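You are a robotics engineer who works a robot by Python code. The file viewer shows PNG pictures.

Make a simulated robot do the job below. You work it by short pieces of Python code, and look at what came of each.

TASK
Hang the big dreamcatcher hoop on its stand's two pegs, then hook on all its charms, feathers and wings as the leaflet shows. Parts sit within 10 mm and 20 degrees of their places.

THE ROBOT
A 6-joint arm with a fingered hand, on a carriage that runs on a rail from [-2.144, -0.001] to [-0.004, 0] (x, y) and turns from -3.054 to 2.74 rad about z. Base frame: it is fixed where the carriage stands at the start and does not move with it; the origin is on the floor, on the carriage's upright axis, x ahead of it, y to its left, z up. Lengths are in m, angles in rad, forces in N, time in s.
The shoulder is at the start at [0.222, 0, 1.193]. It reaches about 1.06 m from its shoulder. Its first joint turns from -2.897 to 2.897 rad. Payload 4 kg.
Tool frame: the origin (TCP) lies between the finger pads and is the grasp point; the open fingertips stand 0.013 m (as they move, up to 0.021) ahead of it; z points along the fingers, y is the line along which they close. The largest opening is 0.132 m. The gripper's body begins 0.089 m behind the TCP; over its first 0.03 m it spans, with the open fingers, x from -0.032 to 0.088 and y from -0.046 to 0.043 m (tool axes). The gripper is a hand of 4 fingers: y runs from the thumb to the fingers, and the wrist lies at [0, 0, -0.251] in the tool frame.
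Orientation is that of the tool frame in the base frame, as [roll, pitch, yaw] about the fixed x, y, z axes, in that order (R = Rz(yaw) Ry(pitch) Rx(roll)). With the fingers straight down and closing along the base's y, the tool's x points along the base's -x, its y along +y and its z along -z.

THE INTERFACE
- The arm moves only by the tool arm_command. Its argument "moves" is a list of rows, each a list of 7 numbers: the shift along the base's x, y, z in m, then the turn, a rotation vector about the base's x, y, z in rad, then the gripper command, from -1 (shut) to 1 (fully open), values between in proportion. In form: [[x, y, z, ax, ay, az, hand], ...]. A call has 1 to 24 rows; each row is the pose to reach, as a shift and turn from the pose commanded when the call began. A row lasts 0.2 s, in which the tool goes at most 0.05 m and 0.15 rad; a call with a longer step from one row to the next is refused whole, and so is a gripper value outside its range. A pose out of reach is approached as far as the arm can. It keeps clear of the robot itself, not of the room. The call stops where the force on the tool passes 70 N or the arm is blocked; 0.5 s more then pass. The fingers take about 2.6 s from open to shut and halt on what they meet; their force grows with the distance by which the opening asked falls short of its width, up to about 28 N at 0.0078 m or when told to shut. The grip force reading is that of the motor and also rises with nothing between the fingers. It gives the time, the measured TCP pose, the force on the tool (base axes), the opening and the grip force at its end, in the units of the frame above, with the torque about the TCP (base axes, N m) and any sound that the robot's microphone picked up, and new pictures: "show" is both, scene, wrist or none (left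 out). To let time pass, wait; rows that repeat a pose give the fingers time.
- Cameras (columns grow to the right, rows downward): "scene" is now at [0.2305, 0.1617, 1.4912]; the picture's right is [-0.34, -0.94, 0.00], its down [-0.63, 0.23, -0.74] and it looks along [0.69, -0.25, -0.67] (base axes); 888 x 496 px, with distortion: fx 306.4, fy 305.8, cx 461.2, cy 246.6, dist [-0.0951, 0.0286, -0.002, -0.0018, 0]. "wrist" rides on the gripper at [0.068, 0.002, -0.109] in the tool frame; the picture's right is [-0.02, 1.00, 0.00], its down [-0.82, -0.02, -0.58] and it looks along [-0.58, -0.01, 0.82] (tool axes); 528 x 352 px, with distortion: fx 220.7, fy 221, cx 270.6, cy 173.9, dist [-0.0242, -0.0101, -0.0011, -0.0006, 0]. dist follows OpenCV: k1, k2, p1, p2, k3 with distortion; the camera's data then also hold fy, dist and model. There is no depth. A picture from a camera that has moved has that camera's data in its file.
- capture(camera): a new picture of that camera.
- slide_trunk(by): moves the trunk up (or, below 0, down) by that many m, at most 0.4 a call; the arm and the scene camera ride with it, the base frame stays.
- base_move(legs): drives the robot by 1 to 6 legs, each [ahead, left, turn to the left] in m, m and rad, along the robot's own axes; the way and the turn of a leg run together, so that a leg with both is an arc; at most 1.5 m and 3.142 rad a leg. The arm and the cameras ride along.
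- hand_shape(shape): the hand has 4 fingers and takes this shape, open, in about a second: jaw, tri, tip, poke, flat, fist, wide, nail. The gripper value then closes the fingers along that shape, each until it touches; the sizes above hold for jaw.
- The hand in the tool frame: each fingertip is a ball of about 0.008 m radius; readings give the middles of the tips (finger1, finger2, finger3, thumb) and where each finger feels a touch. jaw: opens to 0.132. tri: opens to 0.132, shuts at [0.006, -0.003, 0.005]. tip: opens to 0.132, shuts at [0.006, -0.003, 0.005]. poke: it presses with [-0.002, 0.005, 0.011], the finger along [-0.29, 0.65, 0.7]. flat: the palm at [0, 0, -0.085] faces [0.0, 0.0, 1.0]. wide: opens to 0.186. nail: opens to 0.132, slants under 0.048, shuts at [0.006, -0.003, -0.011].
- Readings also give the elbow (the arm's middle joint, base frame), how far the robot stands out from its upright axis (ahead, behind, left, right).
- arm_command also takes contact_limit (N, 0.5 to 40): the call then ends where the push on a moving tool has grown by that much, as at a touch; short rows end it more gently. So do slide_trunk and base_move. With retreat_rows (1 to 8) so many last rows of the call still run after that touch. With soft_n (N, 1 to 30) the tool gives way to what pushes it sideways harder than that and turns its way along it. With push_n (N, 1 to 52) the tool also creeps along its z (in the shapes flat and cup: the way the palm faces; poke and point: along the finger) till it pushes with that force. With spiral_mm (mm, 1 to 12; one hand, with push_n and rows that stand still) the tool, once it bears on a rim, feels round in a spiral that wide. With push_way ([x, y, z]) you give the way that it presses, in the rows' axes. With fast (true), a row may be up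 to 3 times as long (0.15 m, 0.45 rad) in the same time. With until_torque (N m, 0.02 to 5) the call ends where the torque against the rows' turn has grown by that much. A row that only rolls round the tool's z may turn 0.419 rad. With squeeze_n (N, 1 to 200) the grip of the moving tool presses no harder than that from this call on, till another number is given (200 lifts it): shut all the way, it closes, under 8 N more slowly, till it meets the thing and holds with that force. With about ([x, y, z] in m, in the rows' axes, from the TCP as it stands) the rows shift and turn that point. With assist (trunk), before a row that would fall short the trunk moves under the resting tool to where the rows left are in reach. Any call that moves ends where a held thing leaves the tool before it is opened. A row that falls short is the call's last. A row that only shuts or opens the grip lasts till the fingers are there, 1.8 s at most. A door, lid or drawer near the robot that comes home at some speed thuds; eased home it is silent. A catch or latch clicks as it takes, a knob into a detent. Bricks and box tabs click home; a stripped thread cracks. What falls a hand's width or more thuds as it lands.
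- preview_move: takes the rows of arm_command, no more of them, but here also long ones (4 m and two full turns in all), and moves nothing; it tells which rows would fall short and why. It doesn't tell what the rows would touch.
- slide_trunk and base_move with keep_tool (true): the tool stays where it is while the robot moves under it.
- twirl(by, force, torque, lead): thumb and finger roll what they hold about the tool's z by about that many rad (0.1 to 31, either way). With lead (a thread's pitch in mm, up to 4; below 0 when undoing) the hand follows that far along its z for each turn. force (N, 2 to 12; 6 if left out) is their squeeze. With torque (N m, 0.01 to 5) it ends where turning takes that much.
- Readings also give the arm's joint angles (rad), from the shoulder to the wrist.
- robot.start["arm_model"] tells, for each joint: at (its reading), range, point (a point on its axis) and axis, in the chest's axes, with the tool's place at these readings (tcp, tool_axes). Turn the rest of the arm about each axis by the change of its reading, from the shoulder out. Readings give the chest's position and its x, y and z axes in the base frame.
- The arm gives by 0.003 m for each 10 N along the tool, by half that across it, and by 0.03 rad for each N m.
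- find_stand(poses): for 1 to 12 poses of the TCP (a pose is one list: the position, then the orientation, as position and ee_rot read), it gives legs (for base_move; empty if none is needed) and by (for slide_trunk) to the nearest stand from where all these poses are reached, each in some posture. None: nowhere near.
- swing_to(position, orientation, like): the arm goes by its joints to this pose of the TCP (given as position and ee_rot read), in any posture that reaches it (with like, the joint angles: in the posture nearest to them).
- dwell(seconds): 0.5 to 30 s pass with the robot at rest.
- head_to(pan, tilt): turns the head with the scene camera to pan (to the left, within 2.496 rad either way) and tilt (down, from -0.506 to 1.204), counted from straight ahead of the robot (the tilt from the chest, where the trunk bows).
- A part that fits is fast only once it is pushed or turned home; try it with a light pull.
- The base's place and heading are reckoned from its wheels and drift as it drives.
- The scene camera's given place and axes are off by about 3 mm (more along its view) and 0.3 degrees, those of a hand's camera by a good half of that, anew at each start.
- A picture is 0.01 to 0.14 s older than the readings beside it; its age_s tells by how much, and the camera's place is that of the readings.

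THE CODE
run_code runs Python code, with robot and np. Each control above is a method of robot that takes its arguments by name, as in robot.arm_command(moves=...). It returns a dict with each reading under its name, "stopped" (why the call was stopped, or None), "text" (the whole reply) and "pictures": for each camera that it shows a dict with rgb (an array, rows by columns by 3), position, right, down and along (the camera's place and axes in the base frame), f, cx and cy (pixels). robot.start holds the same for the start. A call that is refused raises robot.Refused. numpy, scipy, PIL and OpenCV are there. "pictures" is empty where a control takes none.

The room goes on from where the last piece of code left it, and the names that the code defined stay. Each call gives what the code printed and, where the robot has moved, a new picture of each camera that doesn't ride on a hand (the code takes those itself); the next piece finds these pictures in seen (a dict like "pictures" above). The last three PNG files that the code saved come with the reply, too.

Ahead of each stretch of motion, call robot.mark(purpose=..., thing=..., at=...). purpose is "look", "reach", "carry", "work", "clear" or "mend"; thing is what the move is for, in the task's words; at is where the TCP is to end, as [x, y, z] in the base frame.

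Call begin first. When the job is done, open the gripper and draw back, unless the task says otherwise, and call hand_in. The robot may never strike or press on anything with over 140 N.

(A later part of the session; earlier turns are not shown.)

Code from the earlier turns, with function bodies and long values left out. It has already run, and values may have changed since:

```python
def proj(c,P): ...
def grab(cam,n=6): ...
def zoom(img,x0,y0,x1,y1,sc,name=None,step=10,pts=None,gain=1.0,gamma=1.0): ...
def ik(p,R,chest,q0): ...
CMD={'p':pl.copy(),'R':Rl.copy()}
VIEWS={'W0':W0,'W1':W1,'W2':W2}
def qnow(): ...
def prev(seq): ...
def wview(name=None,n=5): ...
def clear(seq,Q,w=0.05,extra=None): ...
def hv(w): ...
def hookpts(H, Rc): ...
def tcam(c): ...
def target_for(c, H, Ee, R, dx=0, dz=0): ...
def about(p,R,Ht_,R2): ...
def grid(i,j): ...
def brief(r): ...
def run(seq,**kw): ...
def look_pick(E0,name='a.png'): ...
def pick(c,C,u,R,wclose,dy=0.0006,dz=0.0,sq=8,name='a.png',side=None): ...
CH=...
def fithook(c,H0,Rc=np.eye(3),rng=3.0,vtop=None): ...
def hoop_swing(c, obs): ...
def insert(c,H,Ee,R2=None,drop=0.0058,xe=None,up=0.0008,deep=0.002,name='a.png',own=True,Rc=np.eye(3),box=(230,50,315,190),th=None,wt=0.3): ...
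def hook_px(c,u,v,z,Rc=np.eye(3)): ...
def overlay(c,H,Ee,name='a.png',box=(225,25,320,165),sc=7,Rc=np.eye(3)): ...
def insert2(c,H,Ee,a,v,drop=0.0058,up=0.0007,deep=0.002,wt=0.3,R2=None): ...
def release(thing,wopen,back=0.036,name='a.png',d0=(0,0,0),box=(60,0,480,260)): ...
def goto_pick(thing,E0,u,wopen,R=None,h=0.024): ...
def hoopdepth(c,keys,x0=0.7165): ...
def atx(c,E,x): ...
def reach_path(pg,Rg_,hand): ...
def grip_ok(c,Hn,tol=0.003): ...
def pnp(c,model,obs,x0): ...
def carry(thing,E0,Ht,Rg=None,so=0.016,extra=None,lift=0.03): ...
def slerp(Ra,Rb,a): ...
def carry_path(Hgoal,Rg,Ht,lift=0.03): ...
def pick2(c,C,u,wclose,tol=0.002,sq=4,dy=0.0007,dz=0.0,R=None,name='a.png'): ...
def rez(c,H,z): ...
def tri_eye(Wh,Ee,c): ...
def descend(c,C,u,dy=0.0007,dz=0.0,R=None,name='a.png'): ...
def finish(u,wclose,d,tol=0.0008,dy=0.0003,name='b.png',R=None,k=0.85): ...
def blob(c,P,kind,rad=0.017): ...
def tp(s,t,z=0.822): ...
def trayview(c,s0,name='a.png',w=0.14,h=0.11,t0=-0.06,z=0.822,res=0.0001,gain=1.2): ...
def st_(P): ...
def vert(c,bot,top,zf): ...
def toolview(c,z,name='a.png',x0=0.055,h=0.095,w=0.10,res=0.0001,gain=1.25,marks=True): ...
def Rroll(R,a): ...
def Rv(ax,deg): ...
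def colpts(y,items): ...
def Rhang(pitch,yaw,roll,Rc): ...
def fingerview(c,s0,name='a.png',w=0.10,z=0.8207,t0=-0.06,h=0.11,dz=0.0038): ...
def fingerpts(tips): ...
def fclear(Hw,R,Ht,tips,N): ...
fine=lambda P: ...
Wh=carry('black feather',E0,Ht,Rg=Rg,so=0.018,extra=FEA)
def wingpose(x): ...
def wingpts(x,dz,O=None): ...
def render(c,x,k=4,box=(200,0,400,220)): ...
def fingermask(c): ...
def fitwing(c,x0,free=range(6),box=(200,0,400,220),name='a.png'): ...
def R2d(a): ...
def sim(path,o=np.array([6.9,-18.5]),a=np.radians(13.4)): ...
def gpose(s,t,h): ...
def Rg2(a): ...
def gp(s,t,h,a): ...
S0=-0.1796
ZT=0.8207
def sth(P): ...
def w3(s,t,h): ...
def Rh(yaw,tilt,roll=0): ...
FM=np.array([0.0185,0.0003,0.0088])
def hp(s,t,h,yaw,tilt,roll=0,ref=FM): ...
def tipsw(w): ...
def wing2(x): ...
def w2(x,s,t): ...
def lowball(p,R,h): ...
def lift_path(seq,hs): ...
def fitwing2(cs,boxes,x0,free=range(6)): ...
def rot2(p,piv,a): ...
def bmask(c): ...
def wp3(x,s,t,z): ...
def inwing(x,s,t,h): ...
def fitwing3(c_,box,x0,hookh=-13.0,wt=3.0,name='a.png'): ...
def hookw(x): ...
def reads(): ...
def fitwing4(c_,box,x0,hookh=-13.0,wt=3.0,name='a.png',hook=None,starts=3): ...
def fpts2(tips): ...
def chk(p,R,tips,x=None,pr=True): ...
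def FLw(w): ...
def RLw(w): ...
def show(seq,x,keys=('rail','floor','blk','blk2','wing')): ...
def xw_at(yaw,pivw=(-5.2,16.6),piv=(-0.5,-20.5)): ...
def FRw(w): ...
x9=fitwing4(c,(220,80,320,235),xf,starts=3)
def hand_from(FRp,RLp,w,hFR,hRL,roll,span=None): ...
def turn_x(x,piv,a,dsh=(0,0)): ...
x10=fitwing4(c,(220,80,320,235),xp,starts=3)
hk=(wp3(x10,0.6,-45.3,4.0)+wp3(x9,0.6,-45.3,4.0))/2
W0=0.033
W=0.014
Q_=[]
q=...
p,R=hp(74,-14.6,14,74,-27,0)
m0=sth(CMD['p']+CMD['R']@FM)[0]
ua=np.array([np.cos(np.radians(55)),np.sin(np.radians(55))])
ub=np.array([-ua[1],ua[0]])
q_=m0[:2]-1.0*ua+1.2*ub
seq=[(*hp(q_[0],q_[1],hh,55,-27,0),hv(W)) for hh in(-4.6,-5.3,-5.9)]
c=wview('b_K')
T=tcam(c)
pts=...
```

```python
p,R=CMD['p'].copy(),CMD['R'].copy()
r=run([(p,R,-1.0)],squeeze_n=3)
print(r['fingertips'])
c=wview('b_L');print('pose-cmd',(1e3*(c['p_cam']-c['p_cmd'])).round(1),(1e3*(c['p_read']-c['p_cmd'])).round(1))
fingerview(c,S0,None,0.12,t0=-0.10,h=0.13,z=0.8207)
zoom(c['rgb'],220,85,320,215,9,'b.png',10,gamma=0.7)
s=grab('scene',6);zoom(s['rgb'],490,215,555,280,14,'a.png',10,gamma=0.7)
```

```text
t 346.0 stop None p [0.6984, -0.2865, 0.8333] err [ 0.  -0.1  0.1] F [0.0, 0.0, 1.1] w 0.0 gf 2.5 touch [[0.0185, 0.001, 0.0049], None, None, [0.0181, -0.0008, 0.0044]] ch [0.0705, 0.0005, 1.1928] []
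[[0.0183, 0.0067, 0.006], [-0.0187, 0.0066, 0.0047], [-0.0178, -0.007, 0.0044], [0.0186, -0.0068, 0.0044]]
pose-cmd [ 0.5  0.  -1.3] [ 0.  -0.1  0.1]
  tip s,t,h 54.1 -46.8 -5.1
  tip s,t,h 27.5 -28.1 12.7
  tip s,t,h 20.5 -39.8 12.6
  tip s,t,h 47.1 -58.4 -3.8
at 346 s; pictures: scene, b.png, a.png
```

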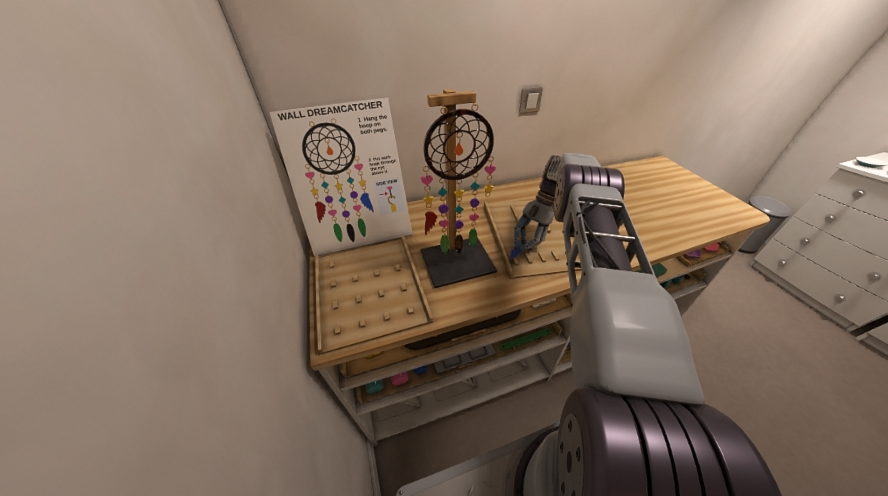

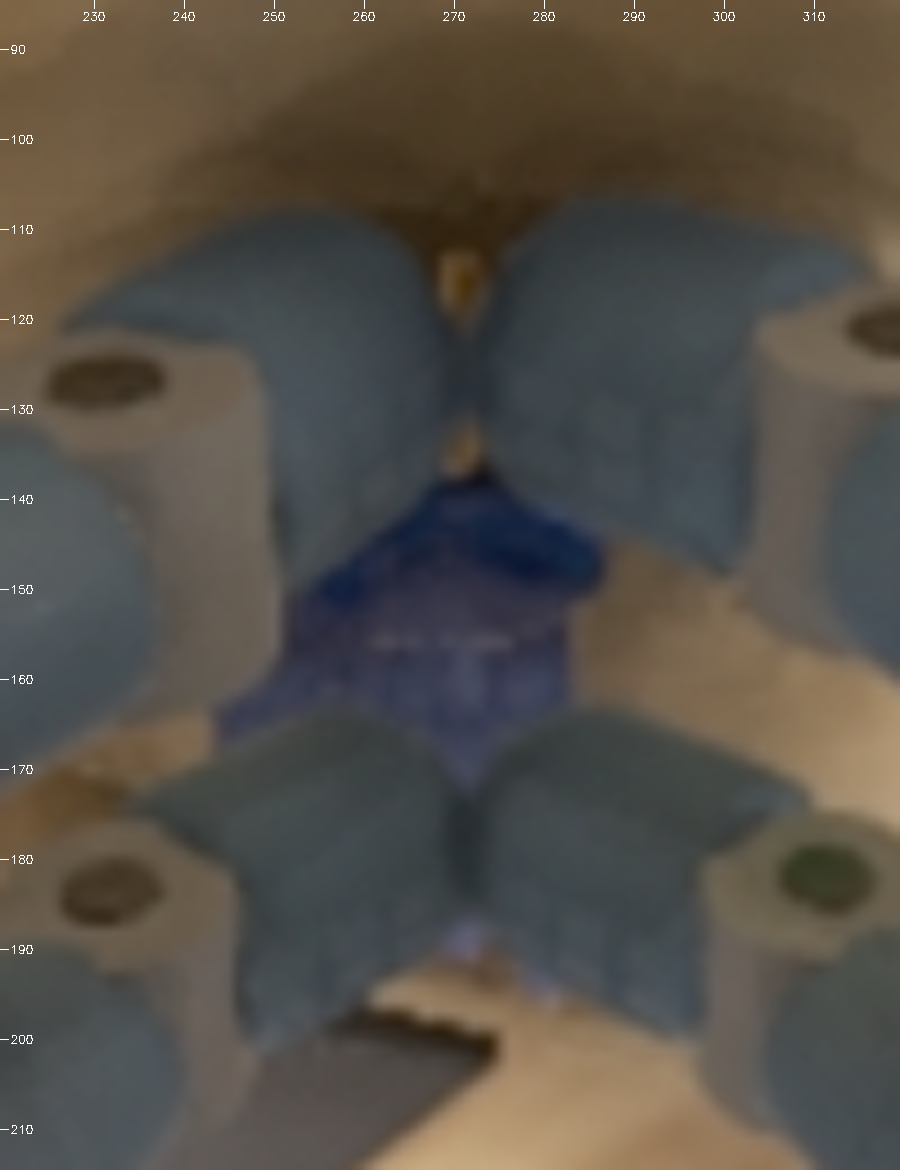

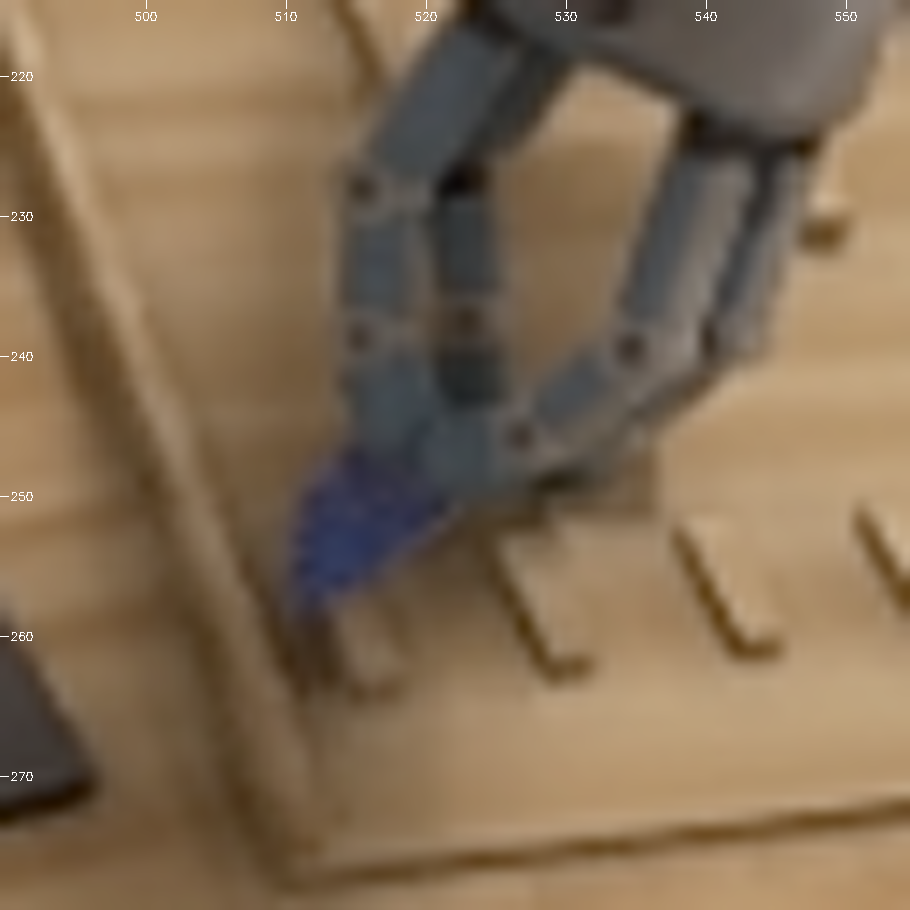

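```python
m0=sth(CMD['p']+CMD['R']@FM)[0];print(m0)
pe,Re=hp(74,-14.6,2,74,-27,0)
robot.mark(purpose='mend',thing='blue wing',at=pe.tolist())
p,R=CMD['p'].copy(),CMD['R'].copy()
seq=[(p+[0,0,dz],R,-1.0) for dz in(0.002,0.005,0.009,0.012)]
r=run(seq)
c=wview('b_M');print('pose-cmd',(1e3*(c['p_cam']-c['p_cmd'])).round(1),(1e3*(c['p_read']-c['p_cmd'])).round(1))
fingerview(c,S0,None,0.12,t0=-0.10,h=0.13,z=0.8207)
zoom(c['rgb'],220,85,320,215,9,'b.png',10,gamma=0.7)
s=grab('scene',6);zoom(s['rgb'],490,215,555,280,14,'a.png',10,gamma=0.7)
```

```text
[ 50.5114 -52.6331  -3.7251]
t 347.2 stop None p [0.6969, -0.2862, 0.844] err [-1.5  0.2 -1.2] F [-0.5, 0.0, 0.7] w 0.0 gf 2.9 touch [[0.0191, 0.0007, 0.0048], None, None, [0.018, -0.0011, 0.004]] ch [0.0705, 0.0005, 1.1929] []
pose-cmd [ 0.3  0.1 -1.6] [-1.5  0.2 -1.2]
  tip s,t,h 54.1 -45.9 6.1
  tip s,t,h 26.4 -29.3 23.5
  tip s,t,h 20.5 -38.9 23.8
  tip s,t,h 47.1 -57.5 7.4
at 347 s; pictures: scene, b.png, a.png
```

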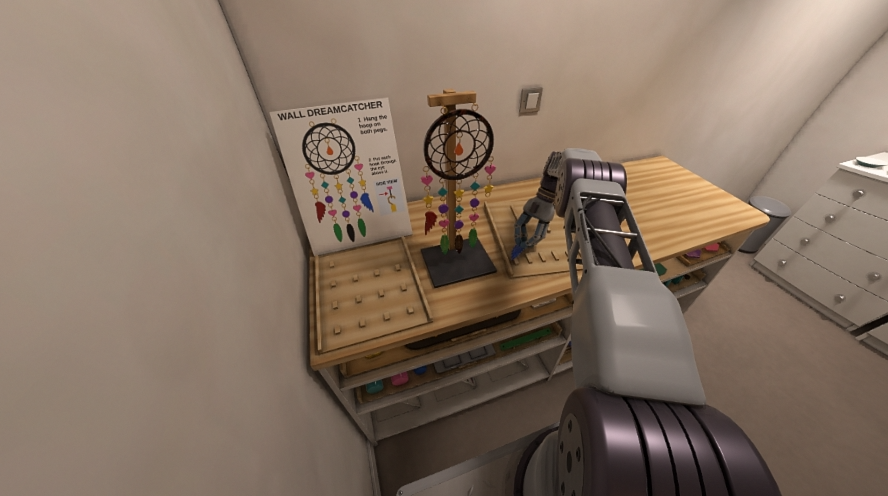

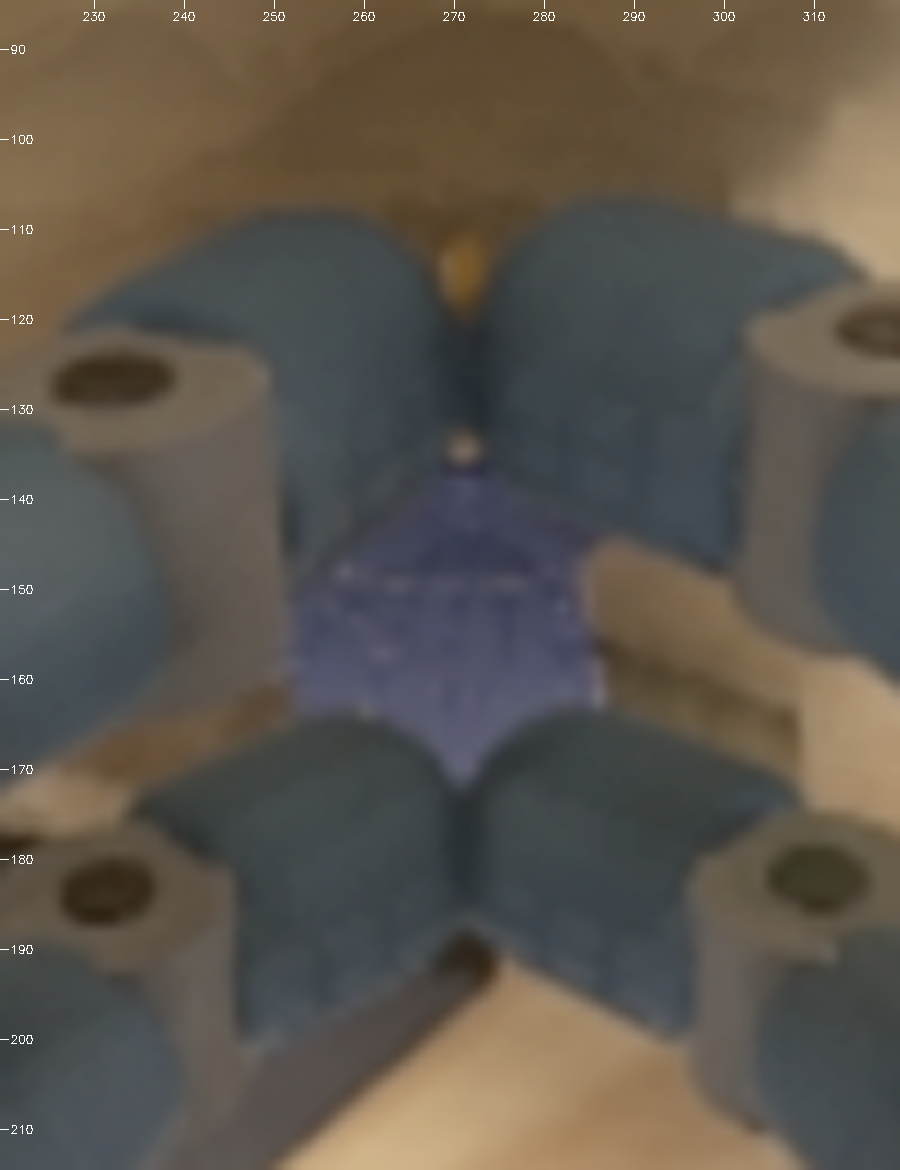

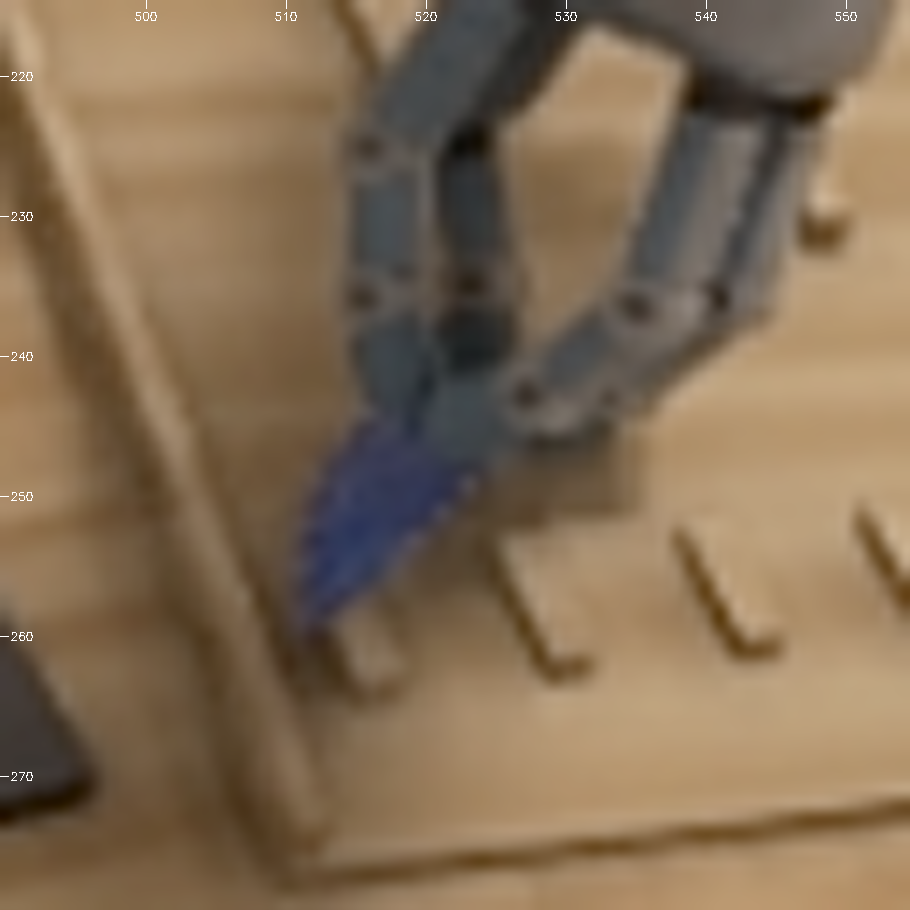

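```python
def R2d(a): a=np.radians(a);return np.array([[np.cos(a),-np.sin(a)],[np.sin(a),np.cos(a)]])
m0=sth(CMD['p']+CMD['R']@FM)[0];v_=np.array([5.9,86.5]);T0=m0[:2]+R2d(55)@v_;T1=np.array([73.6,-15.0])+R2d(74)@v_;print(m0,T0,T1)
seq=[]
for a,hh in((0.05,10),(0.18,11.5),(0.36,12),(0.56,12),(0.75,11.5),(0.9,10),(0.98,7.5),(1.0,5.5)):
    ps=55+19*a;q_=T0+a*(T1-T0)-R2d(ps)@v_;seq.append((*hp(q_[0],q_[1],hh,ps,-27,0),-1.0))
show(seq,None,keys=('rail','floor','blk2','blk3'))
t=prev(seq);assert t.startswith('every'),t
r=run(seq)
c=wview('b_N');print('pose-cmd',(1e3*(c['p_cam']-c['p_cmd'])).round(1),(1e3*(c['p_read']-c['p_cmd'])).round(1))
fingerview(c,S0+0.03,'c.png',0.14,t0=-0.06,h=0.10,z=0.8207)
zoom(c['rgb'],200,85,340,235,8,'b.png',10,gamma=0.7)
s=grab('scene',6);zoom(s['rgb'],495,220,560,280,14,'a.png',10,gamma=0.7)
```

```text
[ 50.5114 -52.6331   8.2749] [-16.9611   1.8143] [-7.9229 14.5141]
FL [ 47.9 -57.5   9.8] RL [ 20.6 -39.   26.6] FRh 10.2 {'rail': 42.1, 'floor': 13.5, 'blk2': 17.8, 'blk3': 26.2}
FL [ 51.6 -53.   11.3] RL [ 23.5 -35.8  28.1] FRh 11.7 {'rail': 45.4, 'floor': 15.0, 'blk2': 16.0, 'blk3': 23.7}
FL [ 56.5 -46.6  11.8] RL [ 27.5 -31.1  28.6] FRh 12.2 {'rail': 49.1, 'floor': 15.5, 'blk2': 14.4, 'blk3': 18.5}
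FL [ 61.7 -39.3  11.8] RL [ 31.7 -25.7  28.6] FRh 12.2 {'rail': 52.8, 'floor': 15.5, 'blk2': 14.9, 'blk3': 13.7}
FL [ 66.3 -32.2  11.3] RL [ 35.5 -20.5  28.1] FRh 11.7 {'rail': 56.1, 'floor': 15.0, 'blk2': 16.3, 'blk3': 11.0}
FL [ 69.7 -26.4   9.8] RL [ 38.4 -16.3  26.6] FRh 10.2 {'rail': 58.1, 'floor': 13.5, 'blk2': 15.1, 'blk3': 8.3}
FL [ 71.5 -23.3   7.3] RL [ 39.8 -14.   24.1] FRh 7.7 {'rail': 58.6, 'floor': 11.0, 'blk2': 14.3, 'blk3': 5.5}
FL [ 71.9 -22.5   5.3] RL [ 40.2 -13.4  22.1] FRh 5.7 {'rail': 58.2, 'floor': 9.0, 'blk2': 13.5, 'blk3': 3.7}
t 349.1 stop None p [0.6625, -0.3003, 0.8424] err [ 1.4  0.3 -0. ] F [0.2, -0.4, -0.8] w 0.0 gf 2.6 touch [[0.0191, 0.0006, 0.0033], None, None, [0.018, -0.0013, 0.004]] ch [0.0705, 0.0004, 1.1928] []
pose-cmd [ 0.7 -1.2 -1.1] [ 1.4  0.3 -0. ]
  tip s,t,h 45.1 -9.3 4.1
  tip s,t,h 13.6 -2.7 21.6
  tip s,t,h 11.2 -13.8 22.0
  tip s,t,h 42.4 -22.5 5.4
at 349 s; pictures: scene, c.png, b.png, a.png
```

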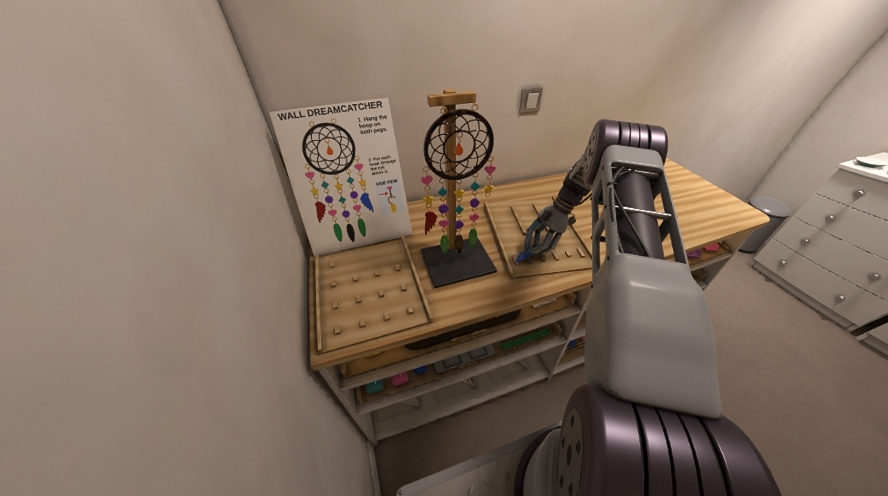

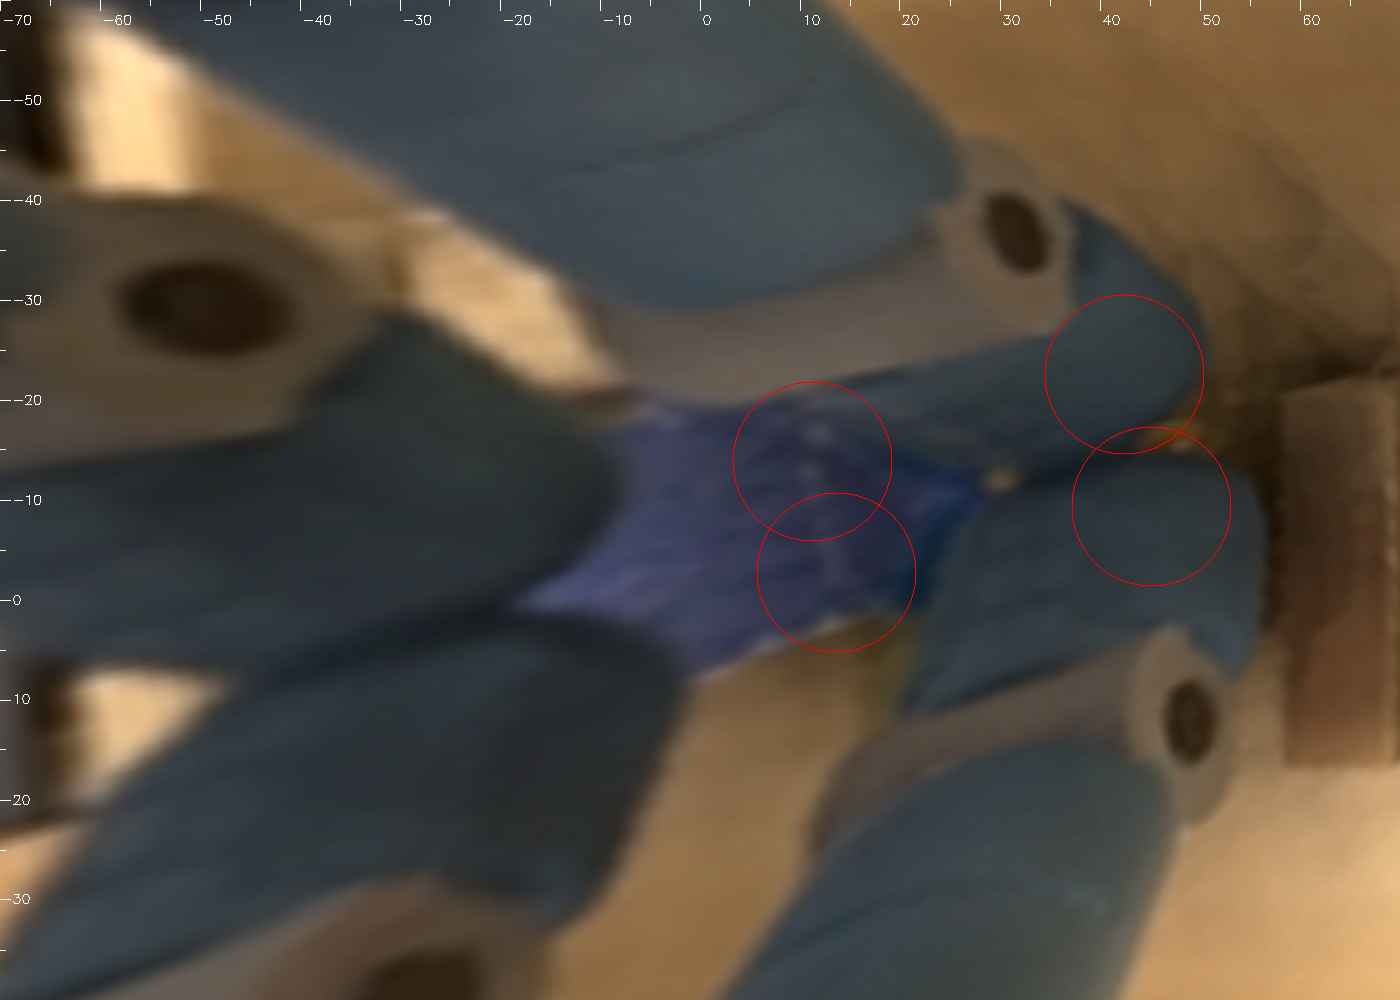

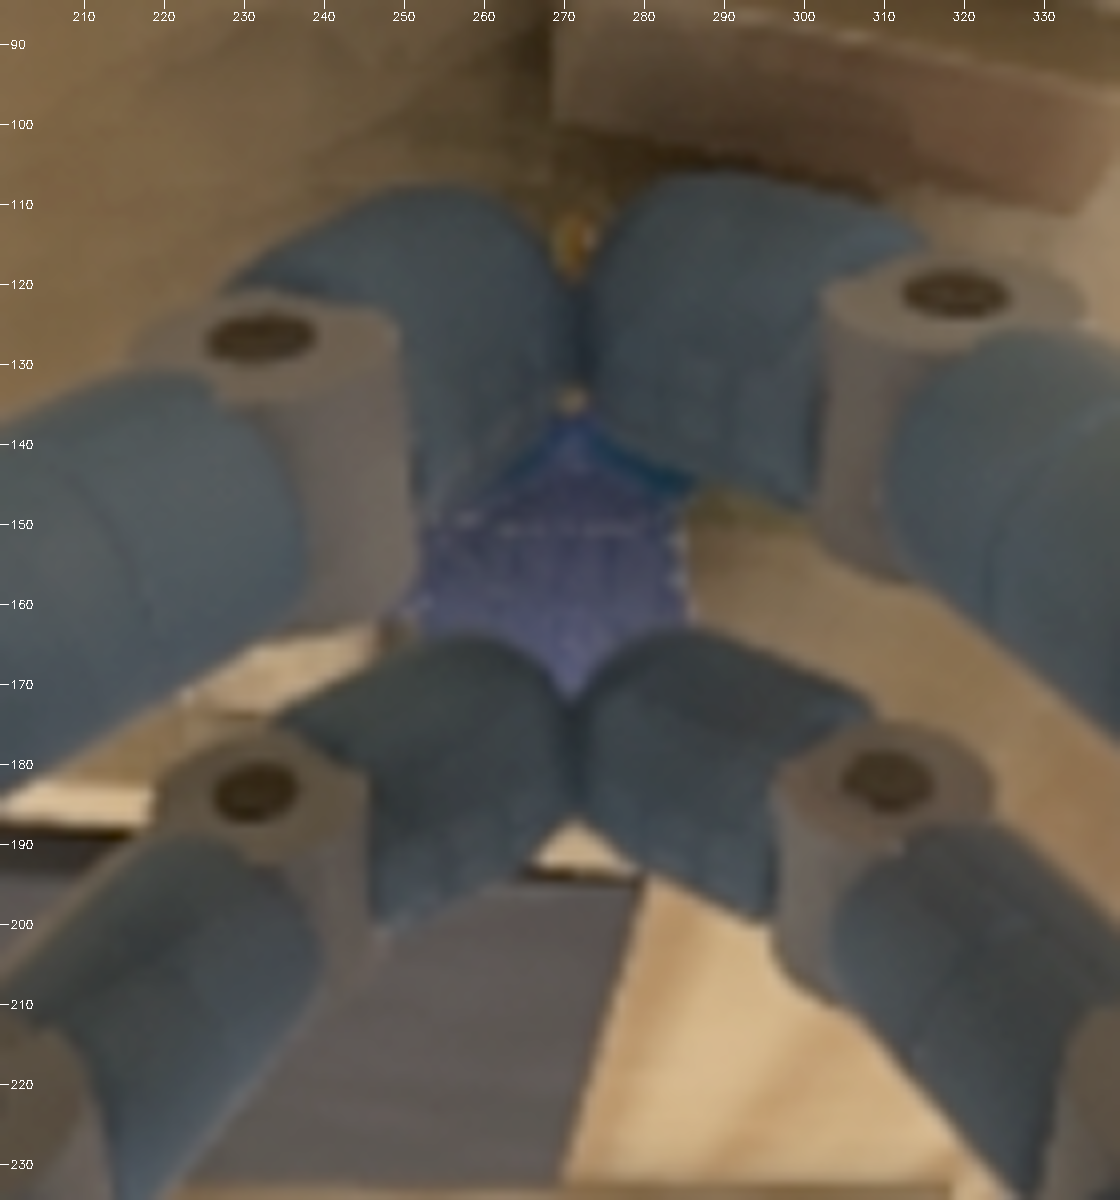

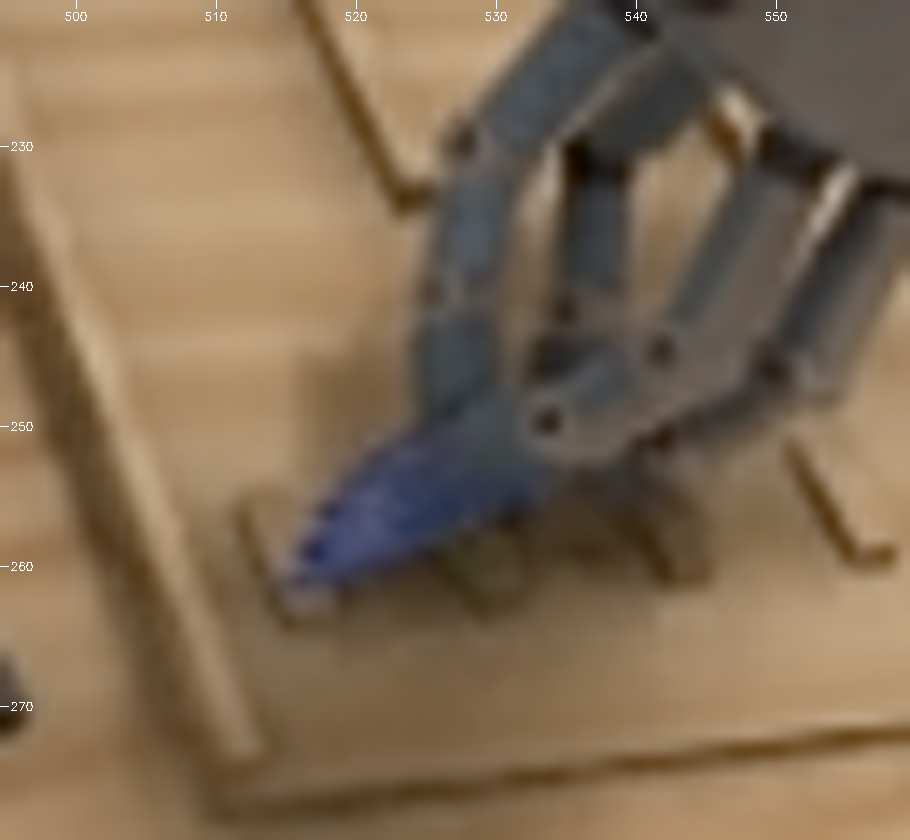

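```python
m0=sth(CMD['p']+CMD['R']@FM)[0];W=0.036
xb=np.array([S0+0.031,-0.0031,ZT-0.0024,np.radians(73),0,0])
fm=wp3(xb,-3.7,-27,0);print(fm)
P_=lambda a,hh,tl,w:(*hp(*(m0[:2]+a*(fm[:2]-m0[:2])),hh,74-a,tl,0),w)
seq=[P_(0,3.2,-27,-1.0),P_(0,2.2,-27,-1.0)]
r=run(seq,contact_limit=3)
seq=[P_(0,2.2,-27,hv(0.011)),P_(0.0,6,-26,hv(0.014)),P_(0.1,11,-22,hv(0.024)),P_(0.45,12.5,-15,hv(0.034)),P_(0.8,11,-8,hv(W)),P_(1,8,-2,hv(W)),P_(1,6,0,hv(W))]
show(seq,xb,keys=('blk','blk2','blk3','wing'))
Q_=[];q=qnow()
for p,R,h in seq: q,e=ik(p,R,CH,q);Q_.append(q)
print(np.round(Q_[-1],2),(clear(seq,Q_,0.04)['dream']*1e3).round())
t=prev(seq);assert t.startswith('every'),t
assert clear(seq,Q_,0.04)['dream'].min()>0.008
r=run(seq,squeeze_n=5)
c=wview('b_O');print('pose-cmd',(1e3*(c['p_cam']-c['p_cmd'])).round(1),(1e3*(c['p_read']-c['p_cmd'])).round(1))
fingerview(c,S0+0.03,'c.png',0.14,t0=-0.06,h=0.10,z=0.8207)
x11=fitwing(c,xb,box=(220,70,330,235),name='a.png')
```

```text
[ 55.7385 -14.5324  -2.4   ]
t 349.9 stop None p [0.6627, -0.3002, 0.8379] err [ 1.6  0.4 -1.2] F [0.0, -0.2, 0.6] w 0.0 gf 3.0 touch [[0.0184, 0.0012, 0.0031], None, None, [0.0181, -0.0011, 0.0037]] ch [0.0706, 0.0005, 1.1928] []
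FL [ 70.4 -27.8   2. ] RL [ 38.7 -18.7  18.8] FRh 2.4 {'blk': 30.8, 'blk2': 12.6, 'blk3': 0.2, 'wing': [6.4, 10.8, 10.1, 3.5]}
FL [ 70.  -29.3   5.8] RL [ 38.  -20.1  22. ] FRh 6.2 {'blk': 32.3, 'blk2': 14.4, 'blk3': 3.1, 'wing': [8.2, 14.4, 12.9, 5.4]}
FL [ 66.8 -34.   10.8] RL [ 33.8 -24.5  24.7] FRh 11.2 {'blk': 31.5, 'blk2': 17.4, 'blk3': 7.7, 'wing': [12.2, 18.8, 15.2, 9.1]}
FL [ 59.  -38.6  12.4] RL [ 24.8 -28.5  21.9] FRh 12.6 {'blk': 24.7, 'blk2': 17.4, 'blk3': 11.2, 'wing': [13.1, 18.2, 13.7, 10.7]}
FL [ 52.4 -39.4  10.9] RL [ 17.3 -28.8  16.1] FRh 11.1 {'blk': 16.3, 'blk2': 12.6, 'blk3': 13.7, 'wing': [9.7, 13.2, 10.2, 8.4]}
FL [ 48.7 -39.3   8. ] RL [ 13.3 -28.4   9.3] FRh 8.0 {'blk': 9.2, 'blk2': 8.2, 'blk3': 14.6, 'wing': [6.7, 8.1, 7.3, 5.5]}
FL [ 48.7 -39.3   6. ] RL [ 13.3 -28.4   6. ] FRh 6.0 {'blk': 6.8, 'blk2': 5.7, 'blk3': 13.5, 'wing': [5.8, 6.6, 5.7, 4.5]}
[0.44 1.08 0.   1.4  0.   0.66 2.61] [105. 105. 102.  94.  85.  61.  53.]
t 352.8 stop None p [0.6636, -0.2783, 0.8345] err [ 0.2 -1.2 -1. ] F [-0.2, -0.4, 0.3] w 0.0342 gf 0.0 touch None ch [0.0705, 0.0005, 1.1928] []
pose-cmd [ 1.1 -0.3 -0.2] [ 0.2 -1.2 -1. ]
  tip s,t,h 33.9 9.9 4.8
  tip s,t,h -1.0 20.5 3.9
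  tip s,t,h -16.3 -29.9 5.8
  tip s,t,h 20.0 -39.6 4.7
wing [ 32.1  -2.2 819.1  71.7  -0.3  -1.1] cost 22.4
at 353 s; pictures: scene, c.png, a.png
```

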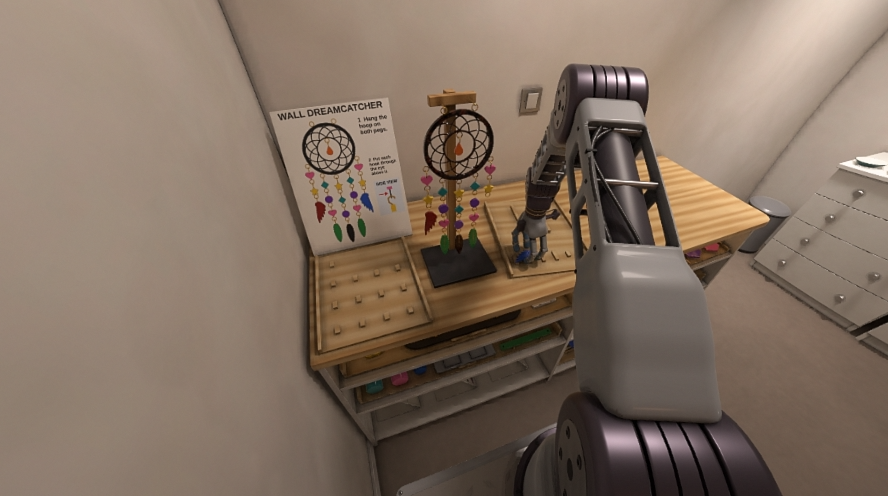

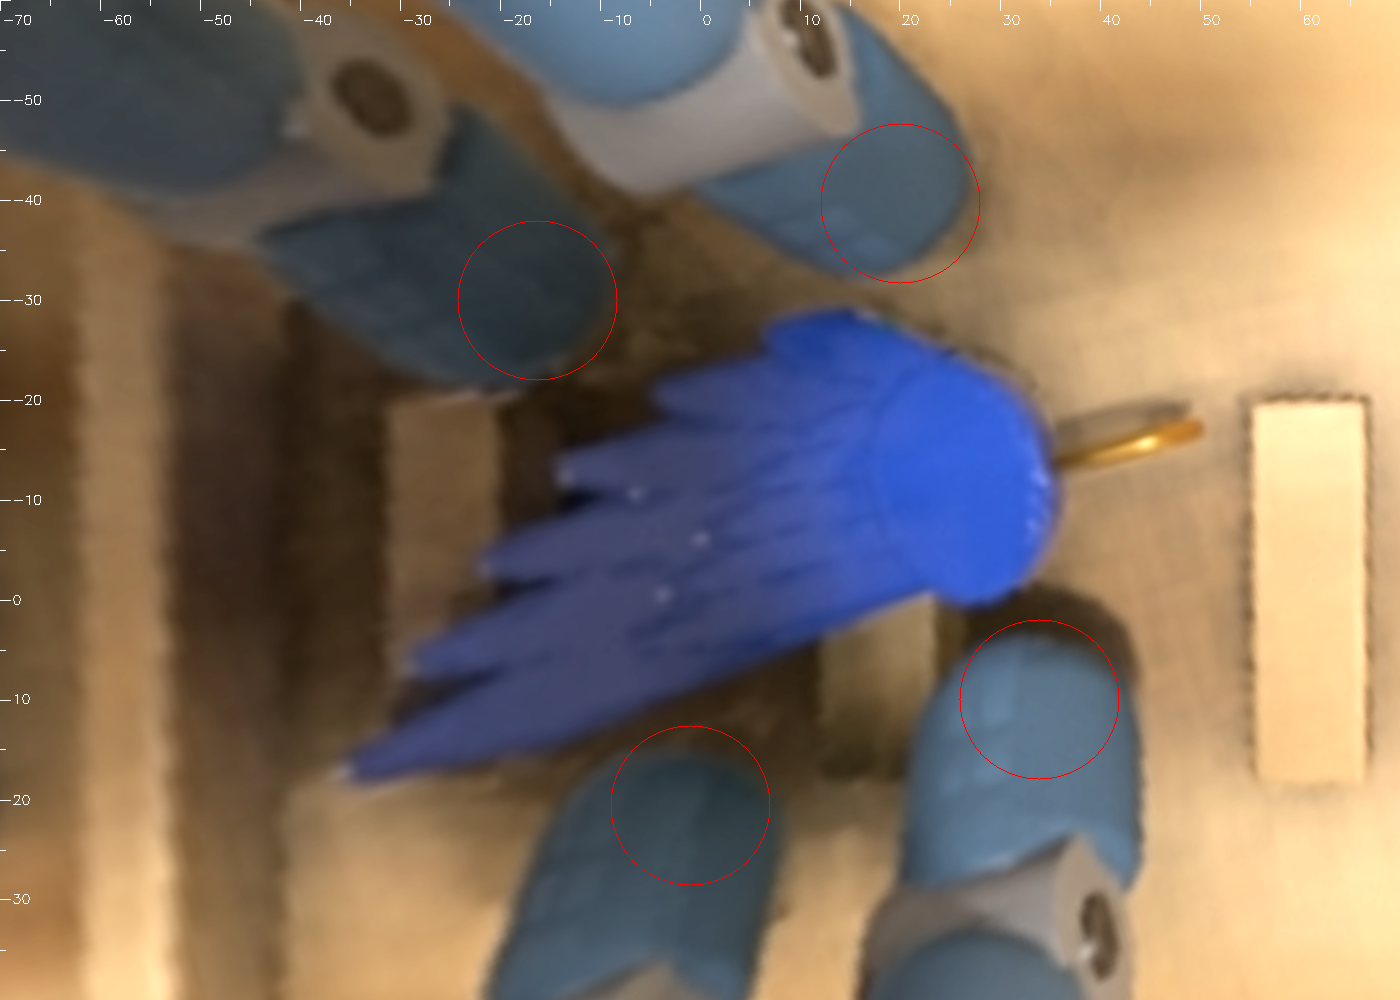

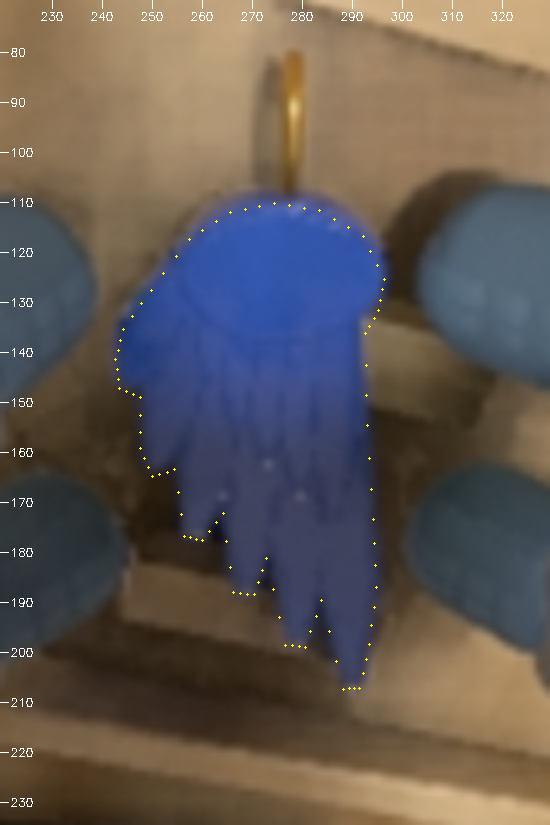

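```python
def tipsin(x,c_): return [inwing(x,*sth(c_['p']+c_['R']@(np.array(f_)+[0,0.0006,0.0038]))[0]).tolist() for f_ in c_['read']['fingertips']]
print(tipsin(x11,c));print('red grip',Wh['read']['width'],Wh['read']['fingertips'])
fm=wp3(x11,-3.7,-27,0);off=sth(c['p']+c['R']@FM)[0]-sth(CMD['p']+CMD['R']@FM)[0];print(fm,off)
g=fm[:2]-0.5*off[:2]
seq=[(*hp(g[0],g[1],hh,71.7,0,0),hv(W)) for hh in(3.5,0.3,-1.5)]
show(seq,x11,keys=('blk','blk2','blk3','wing'))
robot.mark(purpose='reach',thing='blue wing',at=seq[-1][0].tolist())
r=run(seq,contact_limit=3)
c=wview('b_P');print('pose-cmd',(1e3*(c['p_cam']-c['p_cmd'])).round(1),(1e3*(c['p_read']-c['p_cmd'])).round(1))
fingerview(c,S0+0.03,'c.png',0.14,t0=-0.06,h=0.10,z=0.8207)
x12=fitwing(c,x11,box=(220,70,330,235),name='a.png');print(tipsin(x12,c))
x13=fitwing2([c,VIEWS['b_O']],[(220,70,330,235)]*2,x11);print(tipsin(x13,c))
```

```text
[[21.5, -26.6, 5.8], [20.6, 9.9, 5.7], [-32.0, 8.6, 7.6], [-29.8, -28.9, 5.8]]
red grip 0.0203 [[0.0183, 0.0173, 0.0044], [-0.0178, 0.0166, 0.0049], [-0.0179, -0.0165, 0.0053], [0.0195, -0.0166, 0.0045]]
[ 56.5383 -14.198   -1.0453] [ 0.6462 -0.7535 -0.5995]
FL [ 48.6 -38.4   3.5] RL [ 13.5 -26.8   3.5] FRh 3.5 {'blk': 4.3, 'blk2': 3.6, 'blk3': 11.5, 'wing': [4.9, 6.0, 4.7, 2.9]}
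FL [ 48.6 -38.4   0.3] RL [ 13.5 -26.8   0.3] FRh 0.3 {'blk': 2.6, 'blk2': 1.8, 'blk3': 10.4, 'wing': [4.7, 5.7, 4.4, 2.7]}
FL [ 48.6 -38.4  -1.5] RL [ 13.5 -26.8  -1.5] FRh -1.5 {'blk': 2.0, 'blk2': 1.1, 'blk3': 10.0, 'wing': [4.7, 5.7, 4.4, 2.7]}
t 353.8 stop None p [0.6615, -0.2779, 0.8268] err [-0.7 -0.5 -1.2] F [-0.5, 0.3, -0.4] w 0.0342 gf 0.1 touch None ch [0.0706, 0.0005, 1.1928] []
pose-cmd [ 1.1 -0.9 -0.9] [-0.7 -0.5 -1.2]
  tip s,t,h 35.0 10.9 -3.1
  tip s,t,h 0.3 22.3 -4.0
  tip s,t,h -16.2 -27.7 -2.1
  tip s,t,h 19.9 -38.3 -3.2
wing [ 32.1  -2.2 819.1  71.7  -0.2  -1.1] cost 43.1
[[22.7, -27.1, -2.2], [22.7, 9.4, -2.3], [-29.9, 9.4, -0.3], [-28.7, -28.2, -2.1]]
wing2 [ 32.1  -2.2 819.1  71.7  -0.2  -1.1] cost 65.8
[[22.7, -27.1, -2.2], [22.7, 9.4, -2.3], [-29.9, 9.3, -0.3], [-28.7, -28.2, -2.1]]
at 354 s; pictures: scene, c.png, a.png
```

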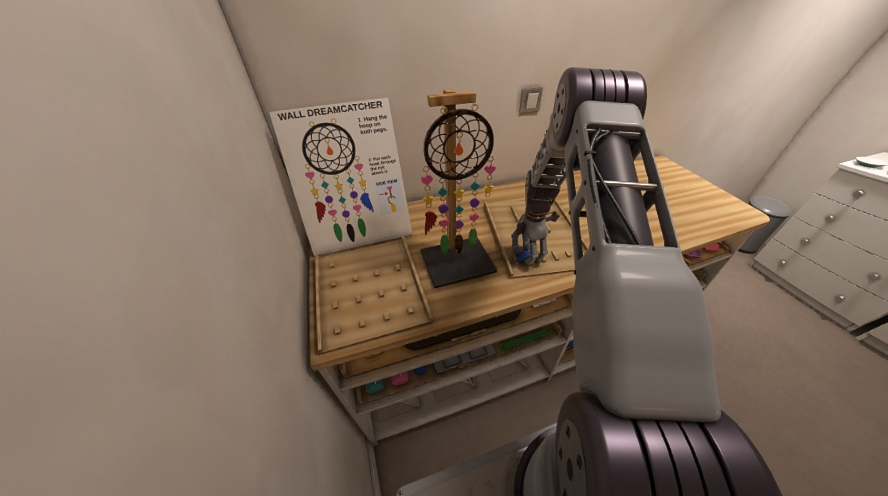

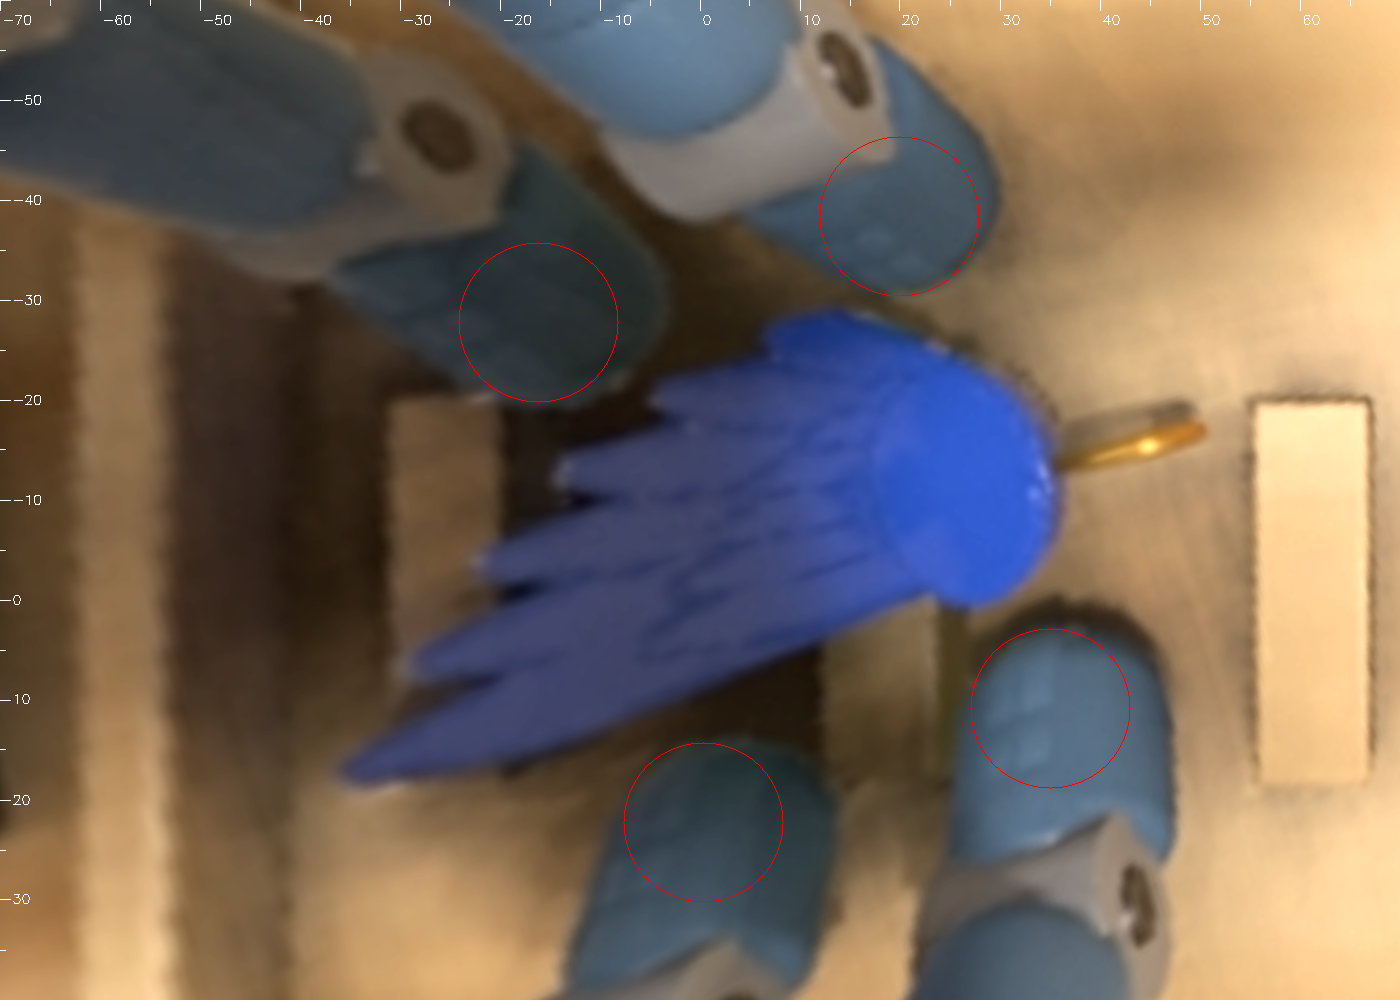

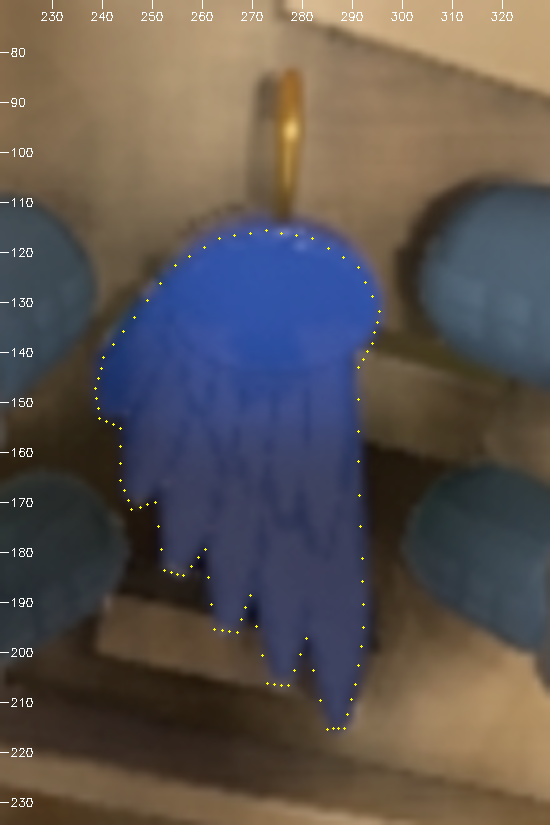

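```python
p,R=CMD['p'].copy()+[0,0,0.0004],CMD['R'].copy()
r=run([(p,R,hv(0.0215))],squeeze_n=5)
print(r['fingertips'])
c=wview('b_Q')
x14=fitwing(c,x12,box=(220,70,330,235),name='a.png');print(tipsin(x14,c))
zoom(c['rgb'],200,60,340,235,7,'b.png',10,gamma=0.8)
```

```text
t 354.9 stop None p [0.6626, -0.277, 0.8273] err [ 0.4  0.4 -1.1] F [-0.6, 0.0, 0.1] w 0.0232 gf 4.7 touch [[0.016, 0.0144, 0.0052], [-0.0177, 0.013, 0.0052], [-0.0171, -0.0143, 0.0044], [0.0145, -0.014, 0.0048]] ch [0.0705, 0.0005, 1.1928] []
[[0.018, 0.0209, 0.0051], [-0.0183, 0.0189, 0.0052], [-0.018, -0.0208, 0.0058], [0.0196, -0.018, 0.0042]]
wing [ 32.1  -2.2 819.1  71.8  -0.2  -1.1] cost 131.4
[[16.8, -25.4, -1.7], [14.8, 10.9, -1.2], [-24.9, 10.5, -1.5], [-22.0, -27.1, -0.6]]
at 355 s; pictures: scene, a.png, b.png
```

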